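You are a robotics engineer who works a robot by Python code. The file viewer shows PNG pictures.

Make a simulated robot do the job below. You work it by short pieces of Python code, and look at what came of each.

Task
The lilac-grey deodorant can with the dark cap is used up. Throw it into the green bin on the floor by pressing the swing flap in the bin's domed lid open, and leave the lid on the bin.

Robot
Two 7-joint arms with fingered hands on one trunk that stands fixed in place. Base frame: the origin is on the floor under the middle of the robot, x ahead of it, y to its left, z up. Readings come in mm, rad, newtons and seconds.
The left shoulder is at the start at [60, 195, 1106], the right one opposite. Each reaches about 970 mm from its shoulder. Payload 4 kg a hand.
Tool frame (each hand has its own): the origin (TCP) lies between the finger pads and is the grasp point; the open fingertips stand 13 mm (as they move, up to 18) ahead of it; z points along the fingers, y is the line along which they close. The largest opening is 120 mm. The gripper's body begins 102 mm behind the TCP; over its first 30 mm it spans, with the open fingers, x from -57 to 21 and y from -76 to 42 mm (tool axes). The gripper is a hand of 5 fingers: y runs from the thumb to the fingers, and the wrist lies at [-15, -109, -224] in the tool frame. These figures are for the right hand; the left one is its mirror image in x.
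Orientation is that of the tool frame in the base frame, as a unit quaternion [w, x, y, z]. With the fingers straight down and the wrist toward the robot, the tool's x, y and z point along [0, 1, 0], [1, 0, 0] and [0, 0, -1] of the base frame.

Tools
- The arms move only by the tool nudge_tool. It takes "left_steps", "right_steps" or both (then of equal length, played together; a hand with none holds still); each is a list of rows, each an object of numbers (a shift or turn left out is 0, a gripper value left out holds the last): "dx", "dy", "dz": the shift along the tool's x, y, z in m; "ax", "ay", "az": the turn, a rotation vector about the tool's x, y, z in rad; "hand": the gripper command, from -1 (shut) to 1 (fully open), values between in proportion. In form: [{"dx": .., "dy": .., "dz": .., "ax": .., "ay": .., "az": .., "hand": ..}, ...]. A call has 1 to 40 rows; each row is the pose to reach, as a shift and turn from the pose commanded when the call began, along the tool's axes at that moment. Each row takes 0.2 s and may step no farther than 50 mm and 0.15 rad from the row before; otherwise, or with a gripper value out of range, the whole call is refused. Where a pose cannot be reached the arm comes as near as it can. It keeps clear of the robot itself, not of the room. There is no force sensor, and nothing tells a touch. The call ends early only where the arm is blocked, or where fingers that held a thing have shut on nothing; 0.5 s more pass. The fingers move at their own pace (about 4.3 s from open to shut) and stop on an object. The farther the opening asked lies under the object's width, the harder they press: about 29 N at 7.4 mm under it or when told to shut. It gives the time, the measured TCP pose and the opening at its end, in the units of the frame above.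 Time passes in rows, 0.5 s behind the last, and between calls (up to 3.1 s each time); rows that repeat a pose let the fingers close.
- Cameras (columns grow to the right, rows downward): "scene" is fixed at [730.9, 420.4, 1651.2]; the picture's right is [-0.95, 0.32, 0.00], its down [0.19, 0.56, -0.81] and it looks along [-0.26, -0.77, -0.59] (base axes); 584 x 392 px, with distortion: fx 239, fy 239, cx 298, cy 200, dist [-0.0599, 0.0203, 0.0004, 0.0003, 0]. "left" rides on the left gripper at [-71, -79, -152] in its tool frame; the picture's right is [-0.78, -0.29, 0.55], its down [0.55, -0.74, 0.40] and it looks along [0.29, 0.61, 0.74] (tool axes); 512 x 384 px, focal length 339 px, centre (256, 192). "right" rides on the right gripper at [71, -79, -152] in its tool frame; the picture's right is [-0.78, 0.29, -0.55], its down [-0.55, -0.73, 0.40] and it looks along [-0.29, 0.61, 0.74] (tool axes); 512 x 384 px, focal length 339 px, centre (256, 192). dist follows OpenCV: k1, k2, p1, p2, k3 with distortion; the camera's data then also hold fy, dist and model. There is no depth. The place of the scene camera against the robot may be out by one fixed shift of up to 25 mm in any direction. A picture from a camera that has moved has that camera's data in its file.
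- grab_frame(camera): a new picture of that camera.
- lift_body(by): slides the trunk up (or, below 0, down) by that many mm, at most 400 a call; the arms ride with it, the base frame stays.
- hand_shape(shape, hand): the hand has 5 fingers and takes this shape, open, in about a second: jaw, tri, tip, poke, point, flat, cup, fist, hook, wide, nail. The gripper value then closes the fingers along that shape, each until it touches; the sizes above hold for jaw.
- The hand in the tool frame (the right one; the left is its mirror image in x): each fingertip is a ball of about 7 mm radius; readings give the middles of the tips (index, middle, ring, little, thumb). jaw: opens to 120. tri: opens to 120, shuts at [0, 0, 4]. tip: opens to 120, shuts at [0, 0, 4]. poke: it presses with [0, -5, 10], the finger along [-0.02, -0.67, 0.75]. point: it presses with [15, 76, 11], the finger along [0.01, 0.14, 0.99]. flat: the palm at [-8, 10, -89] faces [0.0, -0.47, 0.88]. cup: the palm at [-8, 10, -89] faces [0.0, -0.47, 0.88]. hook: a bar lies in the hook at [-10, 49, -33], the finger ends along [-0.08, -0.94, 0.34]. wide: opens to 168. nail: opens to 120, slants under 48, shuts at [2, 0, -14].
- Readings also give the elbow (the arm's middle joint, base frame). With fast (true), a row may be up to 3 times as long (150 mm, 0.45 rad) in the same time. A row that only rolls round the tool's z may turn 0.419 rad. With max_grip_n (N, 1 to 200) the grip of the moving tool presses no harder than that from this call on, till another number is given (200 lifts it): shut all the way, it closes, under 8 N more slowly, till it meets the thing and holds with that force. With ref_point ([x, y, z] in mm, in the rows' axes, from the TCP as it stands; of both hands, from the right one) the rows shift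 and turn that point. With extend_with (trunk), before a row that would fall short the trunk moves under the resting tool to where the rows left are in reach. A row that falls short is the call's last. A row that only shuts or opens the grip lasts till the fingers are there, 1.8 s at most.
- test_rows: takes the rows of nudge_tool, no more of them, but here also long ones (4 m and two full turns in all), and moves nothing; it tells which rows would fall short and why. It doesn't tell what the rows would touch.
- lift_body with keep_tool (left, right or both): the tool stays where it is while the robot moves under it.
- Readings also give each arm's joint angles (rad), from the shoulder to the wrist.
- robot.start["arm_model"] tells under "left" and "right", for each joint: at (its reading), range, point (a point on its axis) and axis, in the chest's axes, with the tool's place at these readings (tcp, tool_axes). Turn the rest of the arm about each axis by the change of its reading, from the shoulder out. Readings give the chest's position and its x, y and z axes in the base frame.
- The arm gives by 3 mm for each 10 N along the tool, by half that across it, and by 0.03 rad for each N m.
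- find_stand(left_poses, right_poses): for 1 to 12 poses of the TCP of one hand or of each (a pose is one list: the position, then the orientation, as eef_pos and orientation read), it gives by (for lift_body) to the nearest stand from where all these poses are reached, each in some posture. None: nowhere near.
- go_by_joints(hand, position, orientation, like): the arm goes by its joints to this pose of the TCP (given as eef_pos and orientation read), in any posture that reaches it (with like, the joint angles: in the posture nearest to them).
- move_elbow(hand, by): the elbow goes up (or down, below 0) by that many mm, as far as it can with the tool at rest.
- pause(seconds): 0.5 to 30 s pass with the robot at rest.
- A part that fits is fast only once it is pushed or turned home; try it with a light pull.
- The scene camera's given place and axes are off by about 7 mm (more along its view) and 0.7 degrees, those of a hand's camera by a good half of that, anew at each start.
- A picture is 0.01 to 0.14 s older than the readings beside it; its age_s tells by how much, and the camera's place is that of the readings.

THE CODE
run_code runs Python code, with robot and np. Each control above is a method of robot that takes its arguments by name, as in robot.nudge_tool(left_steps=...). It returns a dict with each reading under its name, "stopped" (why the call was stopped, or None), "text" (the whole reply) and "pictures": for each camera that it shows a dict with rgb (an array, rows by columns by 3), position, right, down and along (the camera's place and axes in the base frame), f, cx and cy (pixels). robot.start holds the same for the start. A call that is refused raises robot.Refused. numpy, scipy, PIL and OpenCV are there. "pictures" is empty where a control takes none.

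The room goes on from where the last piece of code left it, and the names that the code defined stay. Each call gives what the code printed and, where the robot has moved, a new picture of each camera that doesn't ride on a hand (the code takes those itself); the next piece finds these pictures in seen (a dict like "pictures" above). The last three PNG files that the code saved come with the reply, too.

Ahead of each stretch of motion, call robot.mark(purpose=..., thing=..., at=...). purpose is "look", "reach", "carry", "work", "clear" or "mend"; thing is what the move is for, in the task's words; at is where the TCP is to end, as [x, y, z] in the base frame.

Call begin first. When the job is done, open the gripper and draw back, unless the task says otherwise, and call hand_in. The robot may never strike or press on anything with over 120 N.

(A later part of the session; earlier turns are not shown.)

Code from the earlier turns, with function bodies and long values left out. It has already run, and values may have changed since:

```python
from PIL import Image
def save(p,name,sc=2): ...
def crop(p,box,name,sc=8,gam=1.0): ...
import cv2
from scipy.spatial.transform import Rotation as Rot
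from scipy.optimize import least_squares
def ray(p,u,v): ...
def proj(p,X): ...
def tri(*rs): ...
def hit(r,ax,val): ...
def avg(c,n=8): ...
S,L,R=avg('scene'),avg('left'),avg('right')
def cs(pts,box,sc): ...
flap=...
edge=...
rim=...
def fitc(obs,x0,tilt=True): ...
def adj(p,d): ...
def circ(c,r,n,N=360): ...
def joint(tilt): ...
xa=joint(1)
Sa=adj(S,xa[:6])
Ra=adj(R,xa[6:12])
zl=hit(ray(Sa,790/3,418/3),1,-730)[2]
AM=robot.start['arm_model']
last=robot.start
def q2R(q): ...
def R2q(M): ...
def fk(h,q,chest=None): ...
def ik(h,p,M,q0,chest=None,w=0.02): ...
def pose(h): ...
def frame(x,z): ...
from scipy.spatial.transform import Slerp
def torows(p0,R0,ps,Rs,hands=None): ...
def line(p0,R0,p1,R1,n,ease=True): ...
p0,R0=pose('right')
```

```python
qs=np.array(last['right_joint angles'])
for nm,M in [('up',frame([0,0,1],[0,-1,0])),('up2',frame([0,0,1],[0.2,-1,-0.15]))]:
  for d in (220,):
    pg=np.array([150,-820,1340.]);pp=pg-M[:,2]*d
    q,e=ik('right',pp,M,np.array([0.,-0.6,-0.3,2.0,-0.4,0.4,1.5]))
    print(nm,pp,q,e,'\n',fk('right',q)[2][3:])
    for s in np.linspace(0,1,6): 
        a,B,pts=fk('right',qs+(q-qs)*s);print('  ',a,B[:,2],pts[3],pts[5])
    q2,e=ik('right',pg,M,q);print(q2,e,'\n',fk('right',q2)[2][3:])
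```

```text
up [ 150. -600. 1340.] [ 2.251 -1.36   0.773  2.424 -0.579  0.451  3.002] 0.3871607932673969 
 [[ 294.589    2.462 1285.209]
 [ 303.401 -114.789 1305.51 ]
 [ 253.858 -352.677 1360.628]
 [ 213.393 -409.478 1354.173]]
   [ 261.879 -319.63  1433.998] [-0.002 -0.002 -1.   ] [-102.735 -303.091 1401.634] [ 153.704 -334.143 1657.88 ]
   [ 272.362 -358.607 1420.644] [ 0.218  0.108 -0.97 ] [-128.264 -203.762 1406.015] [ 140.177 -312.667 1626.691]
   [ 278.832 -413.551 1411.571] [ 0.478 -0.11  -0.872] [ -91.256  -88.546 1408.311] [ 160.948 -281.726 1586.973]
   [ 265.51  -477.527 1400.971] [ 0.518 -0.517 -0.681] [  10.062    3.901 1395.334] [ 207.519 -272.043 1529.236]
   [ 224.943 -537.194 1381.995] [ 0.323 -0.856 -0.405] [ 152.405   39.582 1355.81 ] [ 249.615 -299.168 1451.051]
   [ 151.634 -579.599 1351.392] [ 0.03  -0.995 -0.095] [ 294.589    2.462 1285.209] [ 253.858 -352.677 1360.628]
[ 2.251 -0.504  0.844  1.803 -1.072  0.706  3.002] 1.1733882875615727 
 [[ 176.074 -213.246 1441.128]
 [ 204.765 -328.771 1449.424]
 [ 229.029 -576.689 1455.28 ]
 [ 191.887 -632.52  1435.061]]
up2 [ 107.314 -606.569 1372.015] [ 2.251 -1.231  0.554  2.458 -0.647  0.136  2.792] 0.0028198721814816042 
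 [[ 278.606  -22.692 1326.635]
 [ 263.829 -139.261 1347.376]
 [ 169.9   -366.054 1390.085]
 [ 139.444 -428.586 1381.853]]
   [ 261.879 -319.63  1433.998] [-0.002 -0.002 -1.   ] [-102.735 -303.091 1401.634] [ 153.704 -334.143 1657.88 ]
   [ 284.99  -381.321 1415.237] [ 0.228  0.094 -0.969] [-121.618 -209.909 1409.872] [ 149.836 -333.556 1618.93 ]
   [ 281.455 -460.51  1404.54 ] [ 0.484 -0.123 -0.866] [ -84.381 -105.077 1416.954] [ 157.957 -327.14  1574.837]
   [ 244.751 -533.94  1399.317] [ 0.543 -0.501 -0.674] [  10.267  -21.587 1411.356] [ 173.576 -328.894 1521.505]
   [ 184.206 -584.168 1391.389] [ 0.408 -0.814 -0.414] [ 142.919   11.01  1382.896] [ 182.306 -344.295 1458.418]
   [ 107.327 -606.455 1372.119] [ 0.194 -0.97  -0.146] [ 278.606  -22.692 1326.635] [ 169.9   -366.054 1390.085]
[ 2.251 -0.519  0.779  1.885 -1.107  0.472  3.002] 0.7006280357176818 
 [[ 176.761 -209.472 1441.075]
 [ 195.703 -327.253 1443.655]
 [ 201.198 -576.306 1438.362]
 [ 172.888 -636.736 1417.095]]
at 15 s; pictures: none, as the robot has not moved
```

```python
rng=np.random.default_rng(0)
def sols(h,p,M,n=40,chest=None,ref=None):
    rg=np.array(AM[h]['range']);out=[]
    for i in range(n):
        q,e=ik(h,np.array(p,float),M,rng.uniform(rg[:,0],rg[:,1])*0.7,chest,w=0.005)
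        if e<0.01: out.append(q)
    ref=np.array(last[h+'_joint angles']) if ref is None else ref
    out.sort(key=lambda q:np.linalg.norm(q-ref))
    return out
def margin(h,q): rg=np.array(AM[h]['range']);return np.minimum(q-rg[:,0],rg[:,1]-q).min()
for nm,M in [('up',frame([0,0,1],[0,-1,0])),('up2',frame([0,0,1],[0.4,-1,0])),('down',frame([0,0,-1],[0,-1,0]))]:
    print(nm)
    for q in sols('right',[150,-820,1340],M)[:16]: print(q,round(margin('right',q),2),fk('right',q)[2][3].round())
```

```text
up
[ 0.583 -0.134 -0.432  1.994 -1.996  1.362 -2.542] 0.46 [  41. -322. 1437.]
[ 0.888 -0.125 -0.156  1.995 -1.974  1.325 -2.526] 0.48 [  52. -315. 1440.]
[ 0.369 -0.149 -0.623  1.992 -2.015  1.393 -2.555] 0.45 [  32. -328. 1434.]
[ 0.572 -0.097 -0.335  1.624  1.263 -1.338  0.243] 0.67 [  55. -327. 1435.]
[ 0.485 -0.101 -0.413  1.625  1.254 -1.347  0.24 ] 0.66 [  53. -328. 1435.]
[ 0.465 -0.102 -0.431  1.625  1.252 -1.349  0.24 ] 0.66 [  52. -329. 1435.]
[ 0.76  -0.091 -0.166  1.623  1.279 -1.32   0.249] 0.69 [  60. -324. 1437.]
[ 0.404 -0.105 -0.485  1.625  1.246 -1.355  0.237] 0.65 [  50. -330. 1434.]
[ 0.841 -0.09  -0.092  1.623  1.285 -1.313  0.251] 0.69 [  62. -323. 1437.]
[ 0.877 -0.089 -0.059  1.623  1.288 -1.31   0.252] 0.7 [  63. -322. 1437.]
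[ 0.913 -0.089 -0.026  1.623  1.291 -1.307  0.253] 0.7 [  64. -322. 1438.]
[ 1.075 -0.089  0.122  1.622  1.304 -1.294  0.257] 0.71 [  68. -319. 1438.]
[ 1.154 -0.09   0.193  1.622  1.31  -1.287  0.259] 0.72 [  70. -318. 1439.]
[ 1.642 -0.153  0.522  1.999 -1.918  1.225 -2.488] 0.51 [  81. -297. 1445.]
[ 1.214 -0.091  0.249  1.621  1.315 -1.282  0.26 ] 0.73 [  71. -317. 1439.]
[ 1.265 -0.092  0.295  1.621  1.319 -1.277  0.261] 0.73 [  72. -316. 1439.]
up2
[ 0.744 -0.289 -0.278  1.827  1.069 -0.879  0.358] 0.74 [   5. -280. 1446.]
[ 0.678 -0.297 -0.326  1.827  1.061 -0.895  0.345] 0.74 [  -0. -282. 1444.]
[ 0.924 -0.274 -0.142  1.825  1.088 -0.837  0.391] 0.74 [  21. -273. 1450.]
[ 0.97  -0.271 -0.107  1.824  1.092 -0.827  0.399] 0.74 [  25. -272. 1451.]
[ 1.171 -0.265  0.049  1.823  1.111 -0.784  0.434] 0.74 [  41. -266. 1453.]
[ 0.25  -0.389 -0.611  1.835  0.992 -1.027  0.235] 0.73 [ -46. -306. 1426.]
[ 1.224 -0.265  0.091  1.822  1.115 -0.773  0.443] 0.74 [  45. -264. 1454.]
[ 0.222 -0.398 -0.626  1.836  0.985 -1.038  0.226] 0.73 [ -50. -308. 1424.]
[ 1.265 -0.266  0.123  1.822  1.119 -0.764  0.45 ] 0.74 [  48. -263. 1454.]
[ 1.286 -0.266  0.139  1.822  1.121 -0.76   0.453] 0.74 [  50. -262. 1454.]
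[ 0.186 -0.411 -0.646  1.836  0.977 -1.053  0.214] 0.73 [ -55. -311. 1421.]
[ 0.16  -0.421 -0.66   1.837  0.97  -1.064  0.204] 0.73 [ -58. -313. 1419.]
[ 1.359 -0.268  0.196  1.821  1.127 -0.744  0.466] 0.74 [  56. -260. 1455.]
[ 0.071 -0.459 -0.702  1.84   0.946 -1.104  0.168] 0.73 [ -71. -322. 1410.]
[-0.328 -0.724 -0.791  1.864  0.767 -1.342 -0.074] 0.67 [-133. -380. 1339.]
[ 1.996 -0.342  0.667  1.817  1.18  -0.579  0.602] 0.26 [ 119. -244. 1453.]
down
[-0.495 -1.259 -0.784  2.066 -2.236  0.607 -0.634] 0.21 [-214. -409. 1171.]
[-0.399 -1.181 -0.837  2.06  -2.287  0.493 -0.499] 0.29 [-220. -388. 1203.]
[-0.809 -1.466 -0.598  2.067 -2.226  0.944 -0.934] 0.0 [-163. -468. 1079.]
[ 0.54  -0.495 -0.604  2.047 -0.75  -0.375 -1.291] 0.52 [ -70. -256. 1430.]
[ 0.402 -0.557 -0.645  2.025 -0.6   -0.281 -1.5  ] 0.54 [ -96. -263. 1417.]
[ 0.653 -0.453 -0.556  2.056 -0.816 -0.441 -1.181] 0.51 [ -51. -251. 1438.]
[ 0.657 -0.452 -0.554  2.056 -0.818 -0.443 -1.178] 0.51 [ -50. -251. 1438.]
[ 0.365 -0.576 -0.652  2.014 -0.535 -0.252 -1.581] 0.55 [-103. -266. 1413.]
[ 0.71  -0.435 -0.528  2.058 -0.839 -0.47  -1.138] 0.51 [ -42. -250. 1441.]
[ 0.72  -0.432 -0.522  2.059 -0.843 -0.475 -1.131] 0.51 [ -40. -250. 1442.]
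[ 0.34  -0.588 -0.656  2.006 -0.483 -0.231 -1.645] 0.56 [-108. -268. 1409.]
[ 0.975 -0.371 -0.372  2.066 -0.899 -0.587 -0.994] 0.5 [  -4. -245. 1451.]
[ 1.006 -0.365 -0.352  2.066 -0.903 -0.598 -0.981] 0.5 [   0. -245. 1452.]
[-0.185 -0.987 -0.96   2.    -2.693  0.219  0.08 ] 0.17 [-211. -345. 1278.]
[ 0.215 -0.653 -0.671  1.916 -0.005 -0.106 -2.186] 0.65 [-130. -280. 1392.]
[ 0.19  -0.664 -0.682  1.873  0.213 -0.065 -2.42 ] 0.58 [-134. -284. 1389.]
at 15 s; pictures: none, as the robot has not moved
```

```python
M=frame([0,0,1],[0.15,-1,0]);pg=np.array([150,-820,1340.]);pp=pg-M[:,2]*190
q,e=ik('right',pp,M,np.array([0.6,-0.5,-0.2,2.1,1.1,-1.1,0.3]))
print(pp,q,e,margin('right',q),'\n',fk('right',q)[2][3:])
for s in np.linspace(0,1,9): 
    a,B,pts=fk('right',qs+(q-qs)*s);print('  ',a.round(),B[:,2],pts[3].round(),pts[5].round())
print(fk('left',last['left_joint angles'])[2][3:])
qpre=q
```

```text
[ 121.815 -632.102 1340.   ] [ 0.655 -0.631  0.037  2.227  1.283 -1.481  0.227] 9.959426647955921e-05 0.33897673146019747 
 [[ -79.157 -197.401 1432.005]
 [  13.826 -271.506 1442.066]
 [ 195.975 -394.817 1324.996]
 [ 162.605 -456.396 1325.03 ]]
   [ 262. -320. 1434.] [-0.002 -0.002 -1.   ] [-103. -303. 1402.] [ 154. -334. 1658.]
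   [ 342. -286. 1438.] [ 0.243  0.207 -0.948] [-104. -290. 1406.] [ 183. -345. 1620.]
   [ 409. -277. 1460.] [ 0.491  0.385 -0.781] [-104. -277. 1409.] [ 205. -358. 1578.]
   [ 456. -307. 1490.] [ 0.73   0.442 -0.522] [-103. -263. 1413.] [ 219. -371. 1533.]
   [ 473. -379. 1512.] [ 0.92   0.316 -0.23 ] [-100. -250. 1417.] [ 225. -383. 1488.]
   [ 448. -479. 1509.] [1.    0.008 0.011] [ -97. -236. 1421.] [ 225. -391. 1443.]
   [ 374. -576. 1473.] [ 0.905 -0.404  0.134] [ -92. -223. 1425.] [ 218. -396. 1400.]
   [ 258. -636. 1410.] [ 0.608 -0.786  0.117] [ -86. -210. 1429.] [ 208. -398. 1361.]
   [ 122. -632. 1340.] [ 0.148 -0.989  0.   ] [ -79. -197. 1432.] [ 196. -395. 1325.]
[[ 169.459  206.666 1443.643]
 [ 226.308  124.005 1508.228]
 [ 379.072  -47.347 1605.006]
 [ 421.103  -47.585 1549.078]]
at 15 s; pictures: none, as the robot has not moved
```

```python
def resample(ps,Rs,dmax=40,amax=0.13,nmin=3,ease=0.35):
    ps=np.array(ps,float);Rr=Rot.from_matrix(np.array(Rs))
    c=np.maximum(np.linalg.norm(np.diff(ps,axis=0),axis=1)/dmax,(Rr[:-1].inv()*Rr[1:]).magnitude()/amax)+1e-9
    s=np.r_[0,np.cumsum(c)];n=max(nmin,int(np.ceil(s[-1]*(1+ease*0.571))))
    t=np.arange(1,n+1)/n;t=np.clip(((1-ease)*t+ease*(0.5-0.5*np.cos(np.pi*t)))*s[-1],0,s[-1])
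    return list(np.stack([np.interp(t,s,ps[:,i]) for i in range(3)],1)),list(Slerp(s,Rr)(t).as_matrix())
def simq(h,ps,Rs,q=None,chest=None,every=4):
    q=np.array(last[h+'_joint angles']) if q is None else q
    for i,(p,Mm) in enumerate(zip(ps,Rs)):
        q,e=ik(h,p,Mm,q,chest)
        if i%every==0 or i==len(ps)-1: pts=fk(h,q,chest)[2];print(i,np.round(p),q.round(2),round(e,3),'elb',pts[3].round(),'wr',pts[5].round())
    return q
p0,R0=pose('right');ss=np.linspace(0,1,60);F=[fk('right',qs+(qpre-qs)*s) for s in ss]
off=p0-F[0][0]
ps=[0.6*(p0+(pp-p0)*s)+0.4*(f[0]+off*(1-s)) for s,f in zip(ss,F)];Rs=[f[1] for f in F];Rs[-1]=M
ps,Rs=resample(ps,Rs,45,0.145,ease=0.2);print(len(ps))
simq('right',ps,Rs)
rows=torows(p0,R0,ps,Rs)
print(rows[-3:])
print(robot.test_rows(right_steps=rows)['text'])
```

```text
27
0 [ 264. -325. 1433.] [-0.1  -0.63  0.22  1.57 -0.28  1.54  0.11] 0.0 elb [-117. -308. 1391.] wr [ 138. -356. 1646.]
4 [ 290. -344. 1430.] [-0.17 -0.82  0.01  1.76 -0.12  1.13  0.13] 0.0 elb [-166. -324. 1346.] wr [ 100. -422. 1571.]
8 [ 304. -389. 1437.] [-0.12 -1.01 -0.13  2.    0.01  0.65  0.2 ] 0.0 elb [-214. -306. 1300.] wr [  66. -451. 1477.]
12 [ 296. -461. 1436.] [ 0.09 -1.1  -0.19  2.23  0.18  0.11  0.3 ] 0.0 elb [-236. -242. 1294.] wr [  53. -433. 1394.]
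16 [ 261. -539. 1418.] [ 0.4  -1.04 -0.13  2.38  0.48 -0.39  0.38] 0.0 elb [-204. -165. 1340.] wr [  71. -395. 1344.]
20 [ 206. -597. 1387.] [ 0.69 -0.9   0.02  2.38  0.91 -0.79  0.36] 0.0 elb [-133. -129. 1395.] wr [ 118. -373. 1327.]
24 [ 148. -627. 1354.] [ 0.85 -0.73  0.13  2.29  1.24 -1.17  0.29] 0.0 elb [ -72. -145. 1431.] wr [ 172. -381. 1325.]
26 [ 122. -632. 1340.] [ 0.91 -0.64  0.17  2.22  1.35 -1.34  0.27] 0.0 elb [ -45. -162. 1443.] wr [ 196. -395. 1325.]
[{'dx': -0.3048295803206029, 'dy': -0.10684168753453158, 'dz': 0.08121170920728514, 'ax': -2.0811165068499546, 'ay': 0.35974976840333944, 'az': 1.9618868017518591}, {'dx': -0.3080642089227797, 'dy': -0.1202479550967666, 'dz': 0.08850106063776467, 'ax': -2.1150664284238117, 'ay': 0.26316168075483043, 'az': 2.053894300320859}, {'dx': -0.31010635833873335, 'dy': -0.13290742861041366, 'dz': 0.09527387150353758, 'ax': -2.1424695698307596, 'ay': 0.16262604689274507, 'az': 2.13966858679516}]
every row is in reach
right fingertips at the last pose, as now bent (base frame): [[59.0, -648.0, 1345.0], [59.0, -648.0, 1328.0], [57.0, -643.0, 1311.0], [54.0, -625.0, 1296.0], [191.0, -624.0, 1339.0]]
at 17 s; pictures: scene
```

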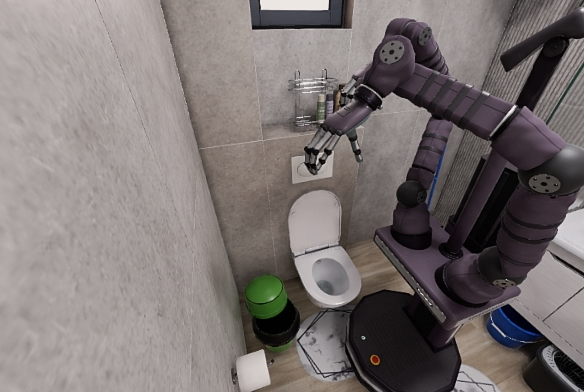

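```python
def show(r,h='right'):
    global last
    last=r
    print('stopped',r['stopped'],'t',r['time'])
    for hh in ([h] if h!='both' else ['left','right']):
        print(hh,r[hh+'_eef_pos'],r[hh+'_orientation'],'open',r[hh+'_opening'],'q',r[hh+'_joint angles'],'elb',r[hh+'_elbow'])
    print('chest',r['chest position'])
robot.mark(purpose='reach',thing='lilac-grey deodorant can',at=[float(v) for v in pp])
rows=torows(p0,R0,ps,Rs,list(np.linspace(1,0.35,len(ps))))
show(robot.nudge_tool(right_steps=rows))
R1=avg('right',4);save(R1,'right.png',2)
```

```text
stopped None t 24.1
right [123.8, -631.9, 1338.7] [0.461, 0.535, -0.462, 0.537] open 80.6 q [0.716, -0.618, 0.091, 2.227, 1.309, -1.47, 0.25] elb [-68.9, -190.7, 1435.2]
chest [-3.5, -4.1, 1107.9]
at 25 s; pictures: scene, right.png
```

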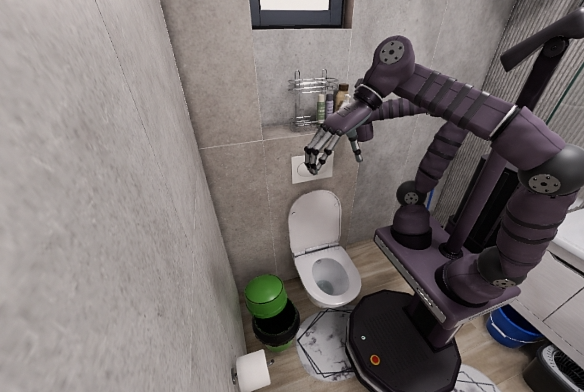

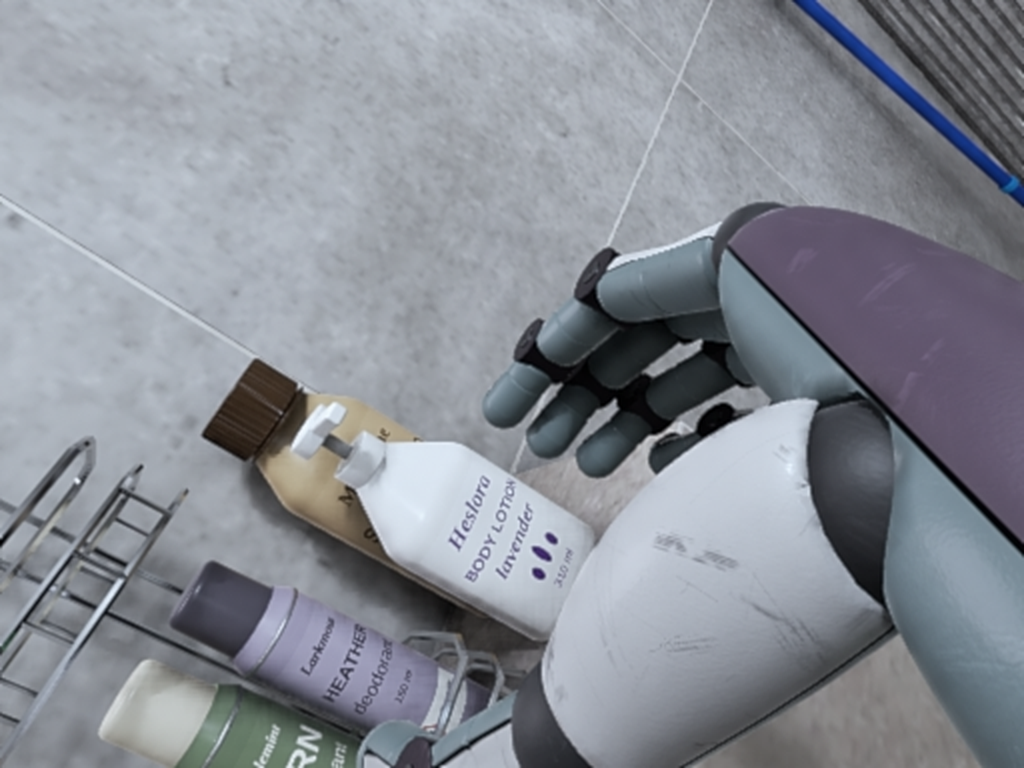

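```python
def virt(p,along,up=(0,0,1),f=900,W=1100,H=1000,gam=1):
    a=np.array(along,float);a/=np.linalg.norm(a);r=np.cross(a,up);r/=np.linalg.norm(r);d=np.cross(a,r)
    v=dict(position=np.array(p['position']),right=r,down=d,along=a,f=f,cx=W/2,cy=H/2)
    uu,vv=np.meshgrid(np.arange(W),np.arange(H));X=p['position']+1000*(a+((uu-W/2)/f)[...,None]*r+((vv-H/2)/f)[...,None]*d).reshape(-1,3)
    m=proj(p,X).reshape(H,W,2).astype(np.float32)
    im=cv2.remap(p['rgb'],m[...,0]-0.5,m[...,1]-0.5,cv2.INTER_CUBIC)
    v['rgb']=(255*(im/255.)**gam).astype(np.uint8);return v
V1=virt(R1,[0,-1,0],f=900,W=1200,H=1100);save(V1,'a.png',1);print(V1['position'])
S1=avg('scene');S1a=adj(S1,xa[:6])
VS=virt(S1a,np.array([170,-820,1340])-S1a['position'],f=3000);save(VS,'b.png',1)
```

```text
[ 178.8 -468.3 1410.5]
at 29 s; pictures: a.png, b.png
```

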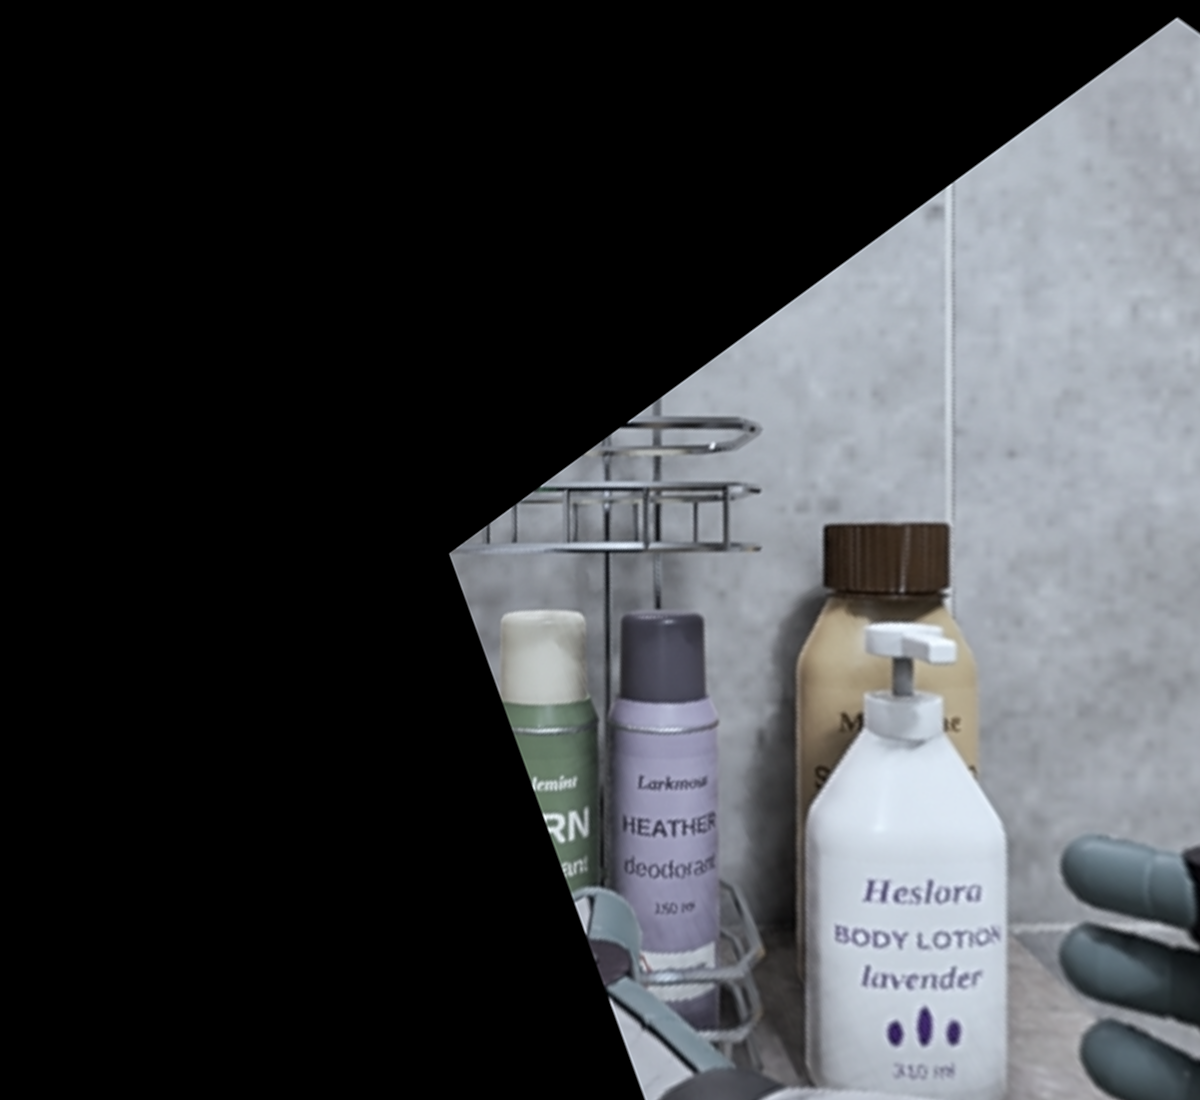

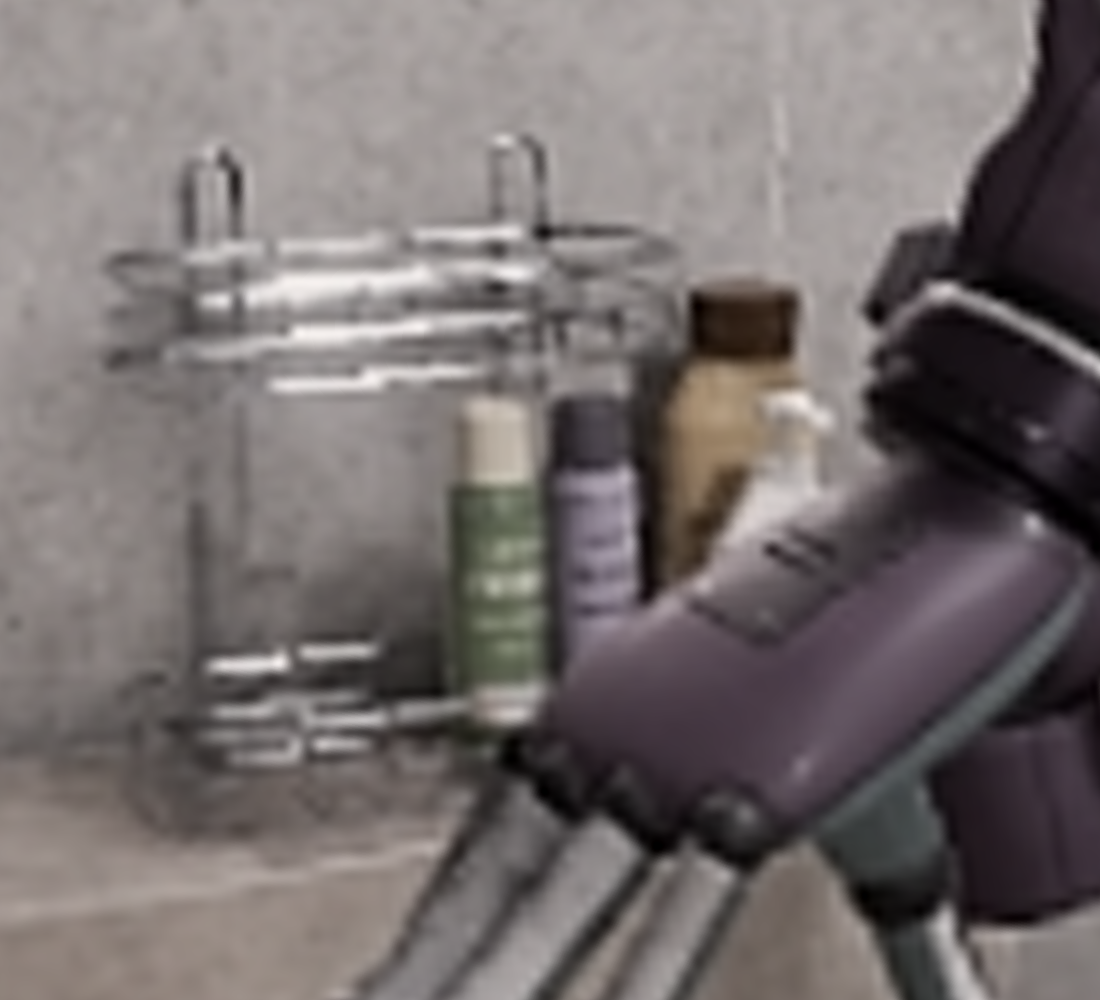

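```python
pr={'cantop':((662,616),(592,400)),'cancapbase':((663,698),(595,465)),'greentop':((543,615),(497,403)),'greenbase':((544,700),(498,480)),'browntop':((886,524),(745,290)),'pump':((903,630),(790,398)),'upper end top':((762,429),(680,250)),'upper end bot':((762,548),(672,345))}
for k,(a,b) in pr.items(): print(k,tri(ray(V1,*a),ray(VS,*b)))
# wall joint
o1,d1=ray(V1,950,400);o2,d2=ray(VS,777,180)
t=np.linalg.solve(np.c_[d1[:2],-d2[:2]],(o2-o1)[:2]);print('joint',o1+d1*t[0])
V2=virt(R1,[-0.08,-1,-0.2],f=1500,W=1000,H=1200);save(V2,'a.png',1)
crop(R1,(170,290,290,384),'b.png',9,0.7)
crop(R1,(0,200,130,384),'c.png',6,1)
```

```text
cantop (array([ 154.9, -807.7, 1387. ]), [1.4, 1.4])
cancapbase (array([ 155. , -803.5, 1357. ]), [1.6, 1.6])
greentop (array([ 200. , -813.5, 1387.6]), [2.1, 2.1])
greenbase (array([ 200.1, -811.5, 1353.8]), [0.5, 0.5])
browntop (array([  54.9, -850.6, 1423.8]), [3.2, 3.2])
pump (array([  76.8, -764.9, 1387.3]), [3.8, 3.8])
upper end top (array([ 118.7, -793.6, 1455.9]), [2.2, 2.2])
upper end bot (array([ 118.9, -798.2, 1412. ]), [0.9, 0.9])
joint [  16.852 -884.738 1479.906]
at 29 s; pictures: a.png, b.png, c.png
```

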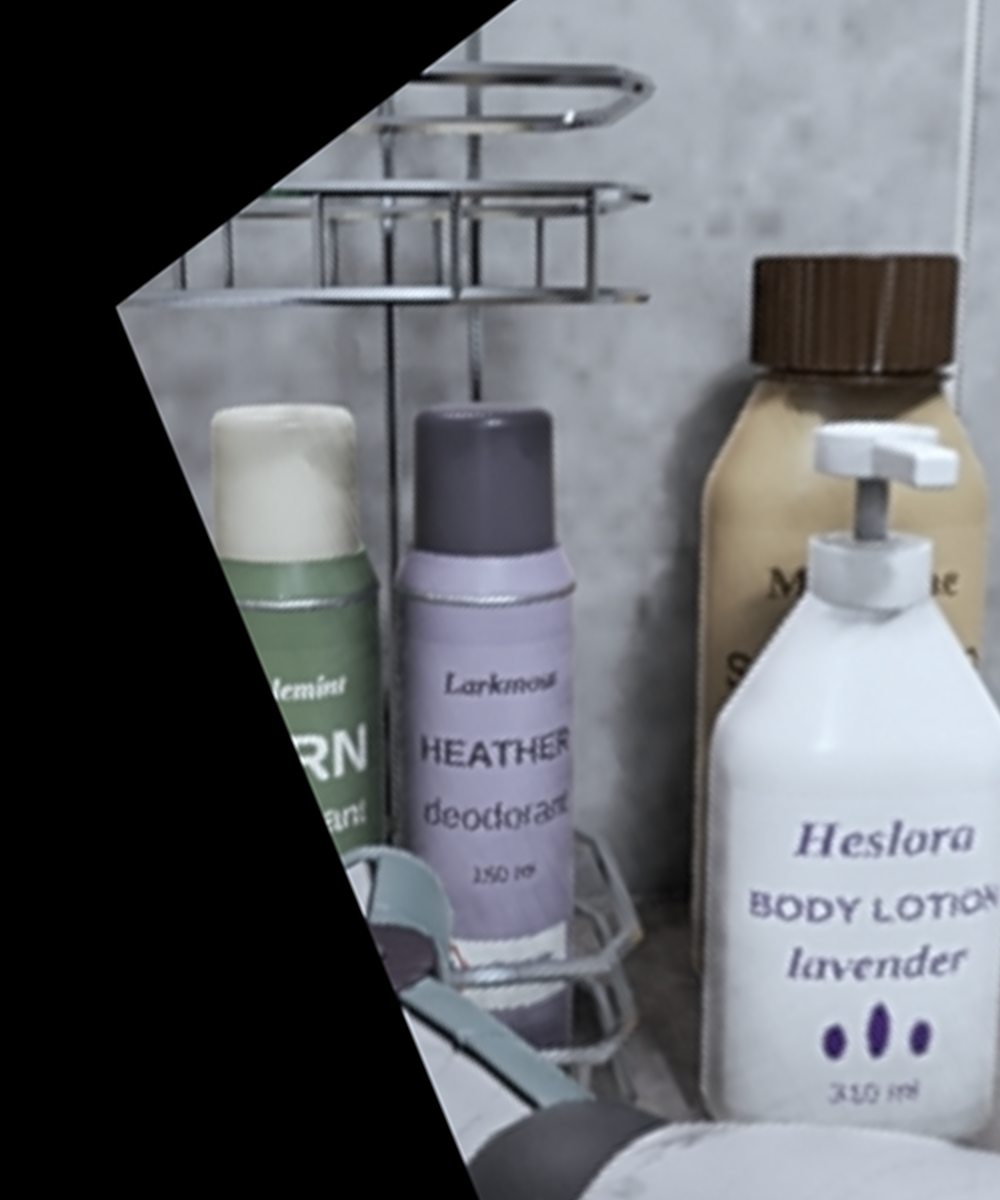

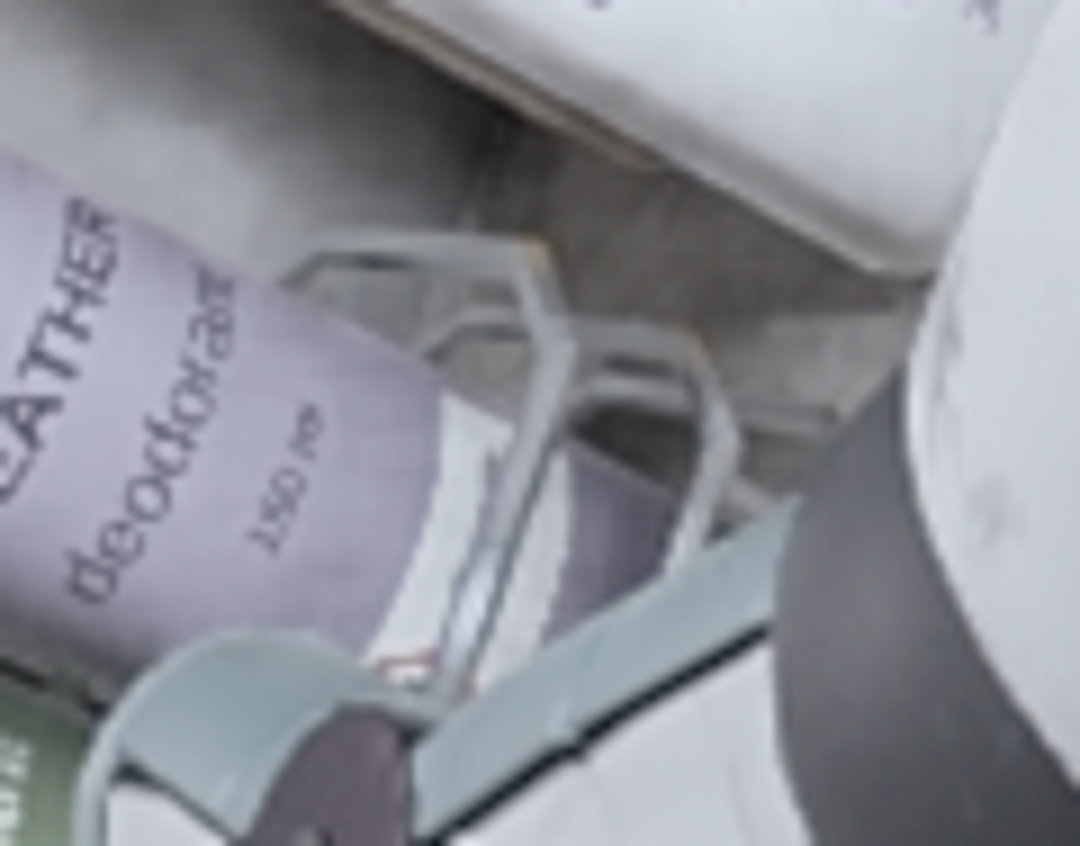

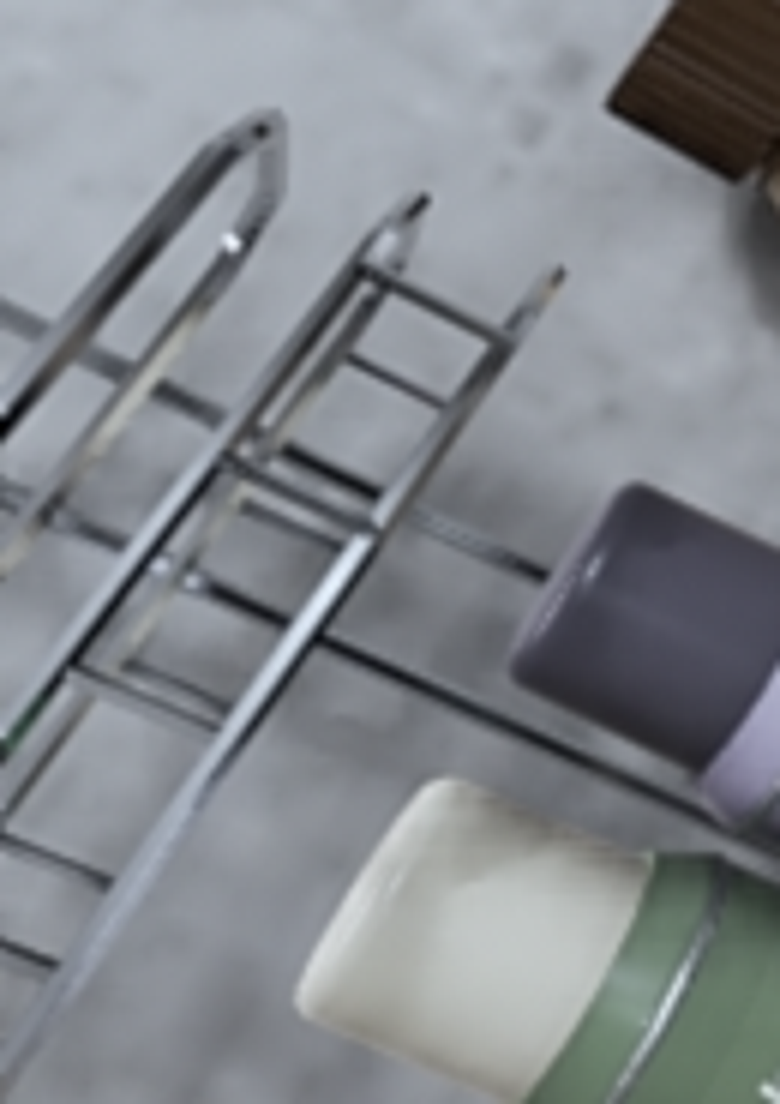

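```python
def toolcam(p,pos,M):
    q=dict(p);q['position']=M.T@(p['position']-pos)
    for k in('right','down','along'): q[k]=M.T@p[k]
    return q
p1,M1=pose('right');T1=toolcam(R1,p1,M1);T0=toolcam(R,np.array(robot.start['right_eef_pos']),q2R(robot.start['right_orientation']))
print(T1['position'],T1['along'],last['right_fingertips'])
def overlay(p,pts,name,sc=2,box=None,r=3,gam=1):
    a=(255*(p['rgb']/255.)**gam).astype(np.uint8)
    if box is None: box=(0,0,a.shape[1],a.shape[0])
    im=Image.fromarray(a).crop(box);im=np.array(im.resize((im.width*sc,im.height*sc),Image.BICUBIC))
    for u,v in proj(p,np.array(pts,float)): cv2.circle(im,(int(round((u-box[0])*sc)),int(round((v-box[1])*sc))),r,(255,0,0),-1)
    Image.fromarray(im).save(name)
overlay(T1,last['right_fingertips'],'a.png',5,(220,80,440,260))
overlay(T0,robot.start['right_fingertips'],'b.png',5,(220,80,440,260))
overlay(T1,last['right_fingertips'],'c.png',7,(150,300,300,400))
for nm,T,pts in [('80',T1,[(750,225),(597,275),(530,342),(503,408)]),('120',T0,[(750,225),(603,263),(545,312),(520,362)])]:
    for x in(10,15,20): print(nm,x,[hit(ray(T,u/2,v/2),0,x)[1:] for u,v in pts])
```

```text
[  71.758  -78.901 -153.527] [-0.288  0.611  0.737] [[6.1, 48.1, 5.2], [-11.1, 48.0, 5.0], [-26.1, 48.1, 0.1], [-42.0, 50.5, -15.1], [0.2, -48.7, 4.4]]
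80 10 [array([ 47.1, -89.1]), array([ 80., -28.]), array([70.6,  3.6]), array([42.1,  4.4])]
80 15 [array([ 36.9, -94.3]), array([ 67.1, -38.1]), array([58.5, -9.1]), array([32.3, -8.4])]
80 20 [array([ 26.7, -99.6]), array([ 54.2, -48.3]), array([ 46.4, -21.8]), array([ 22.5, -21.2])]
120 10 [array([ 43. , -89.6]), array([ 80.6, -30.6]), array([79.5, -0.9]), array([58.5,  3.4])]
120 15 [array([ 32.6, -94.8]), array([ 67.1, -40.7]), array([ 66.1, -13.5]), array([46.8, -9.6])]
120 20 [array([  22.3, -100. ]), array([ 53.6, -50.9]), array([ 52.7, -26.1]), array([ 35.2, -22.6])]
at 29 s; pictures: a.png, b.png, c.png
```

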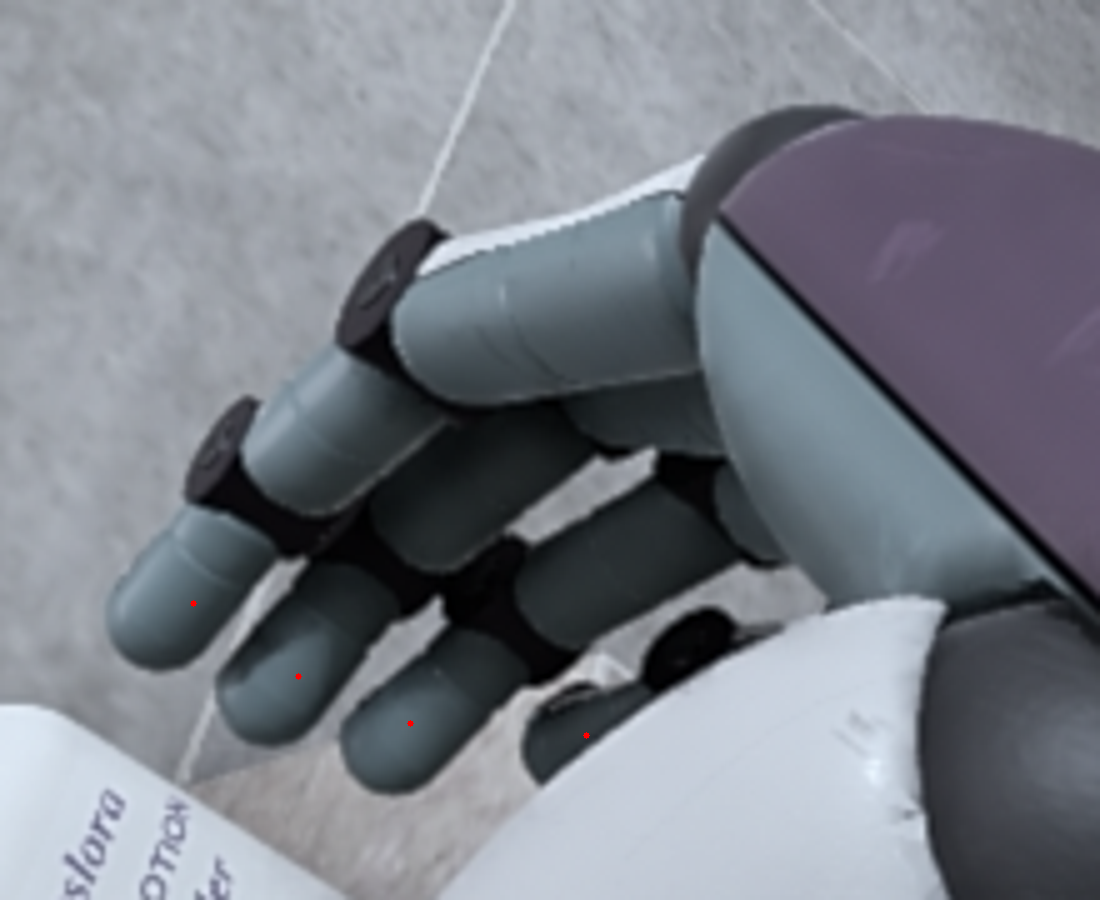

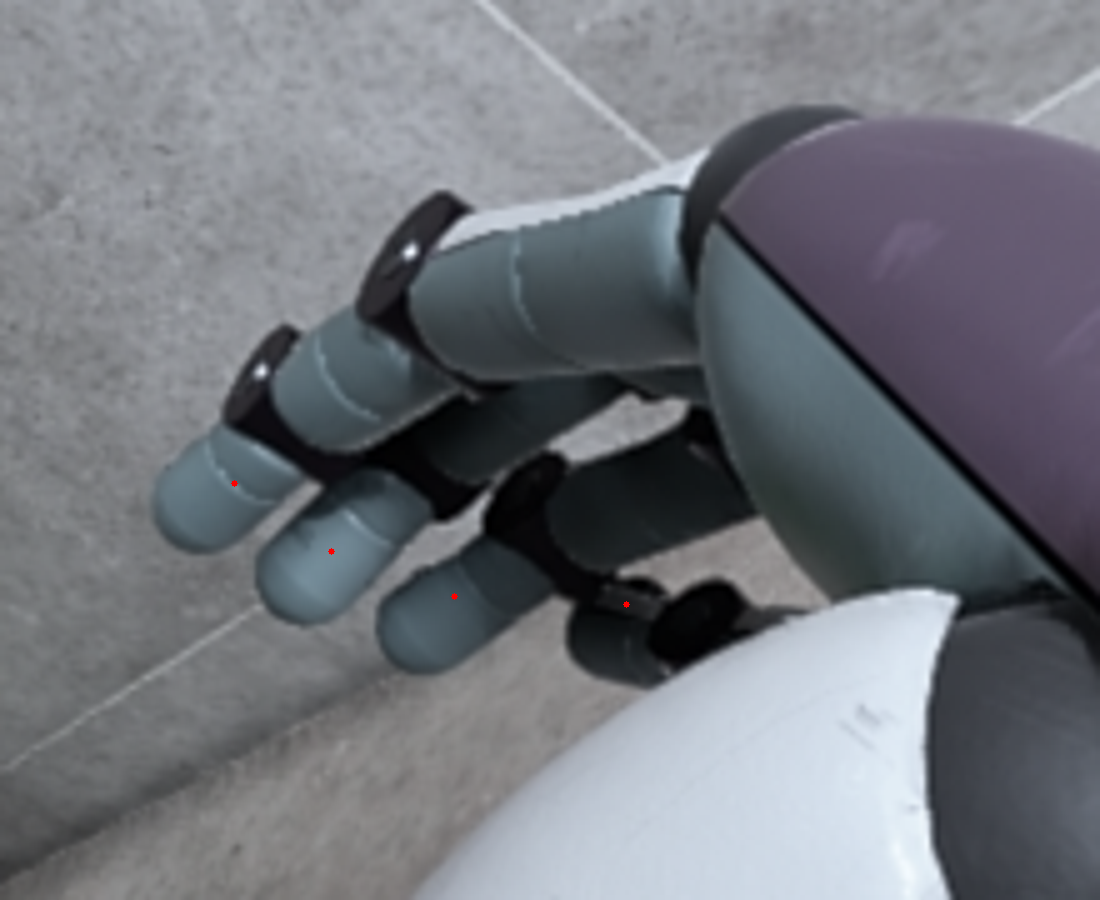

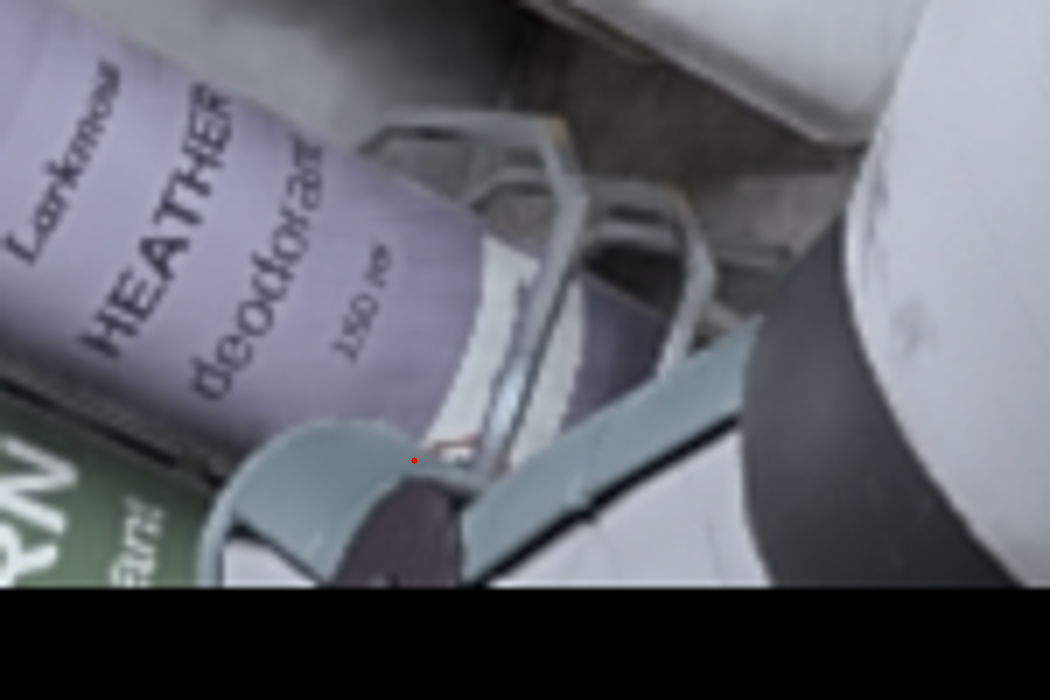

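```python
def go(h,way,hand=None,dmax=35,amax=0.12,test=False,ease=0.35,**kw):
    p0,R0=cmd[h]
    ps=[p0]+[np.array(w[0],float) for w in way];Rs=[R0]+[w[1] for w in way]
    ps,Rs=resample(ps,Rs,dmax,amax,ease=ease)
    hs=None if hand is None else list(np.linspace(hcmd[h],hand,len(ps)+1)[1:])
    rows=torows(p0,R0,ps,Rs,hs)
    if test: print(len(rows),robot.test_rows(**{h+'_steps':rows})['text']);return ps,Rs
    r=robot.nudge_tool(**{h+'_steps':rows},**kw);show(r,h)
    cmd[h]=(ps[-1],Rs[-1]) if r['stopped'] is None else pose(h)
    if r['stopped']: print(r['text'])
    if hand is not None: hcmd[h]=hand
    return r
cmd={'right':pose('right'),'left':pose('left')};hcmd={'right':0.35,'left':1}
robot.mark(purpose='reach',thing='lilac-grey deodorant can',at=[158,-720,1365])
go('right',[([158,-720,1365],frame([0,0,1],[0,-1,0]))],hand=-0.2,dmax=25)
R2=avg('right',4);st2=last;V2=virt(R2,[0,-1,0],f=700,W=1400,H=1200);save(V2,'a.png',1);save(R2,'right.png',2);print(V2['position'],last['right_fingertips'])
```

```text
stopped None t 30.4
right [158.8, -718.5, 1364.4] [0.498, 0.501, -0.501, 0.501] open 48.3 q [0.756, -0.298, 0.058, 1.852, 1.309, -1.539, 0.204] elb [13.3, -270.2, 1447.4]
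chest [-3.4, -4.3, 1107.9]
[ 236.4 -566.  1435.7] [[5.6, 28.9, 3.8], [-10.2, 30.1, 3.7], [-28.3, 32.1, 0.3], [-43.3, 35.2, -14.5], [-0.2, -30.2, 2.8]]
at 31 s; pictures: scene, a.png, right.png
```

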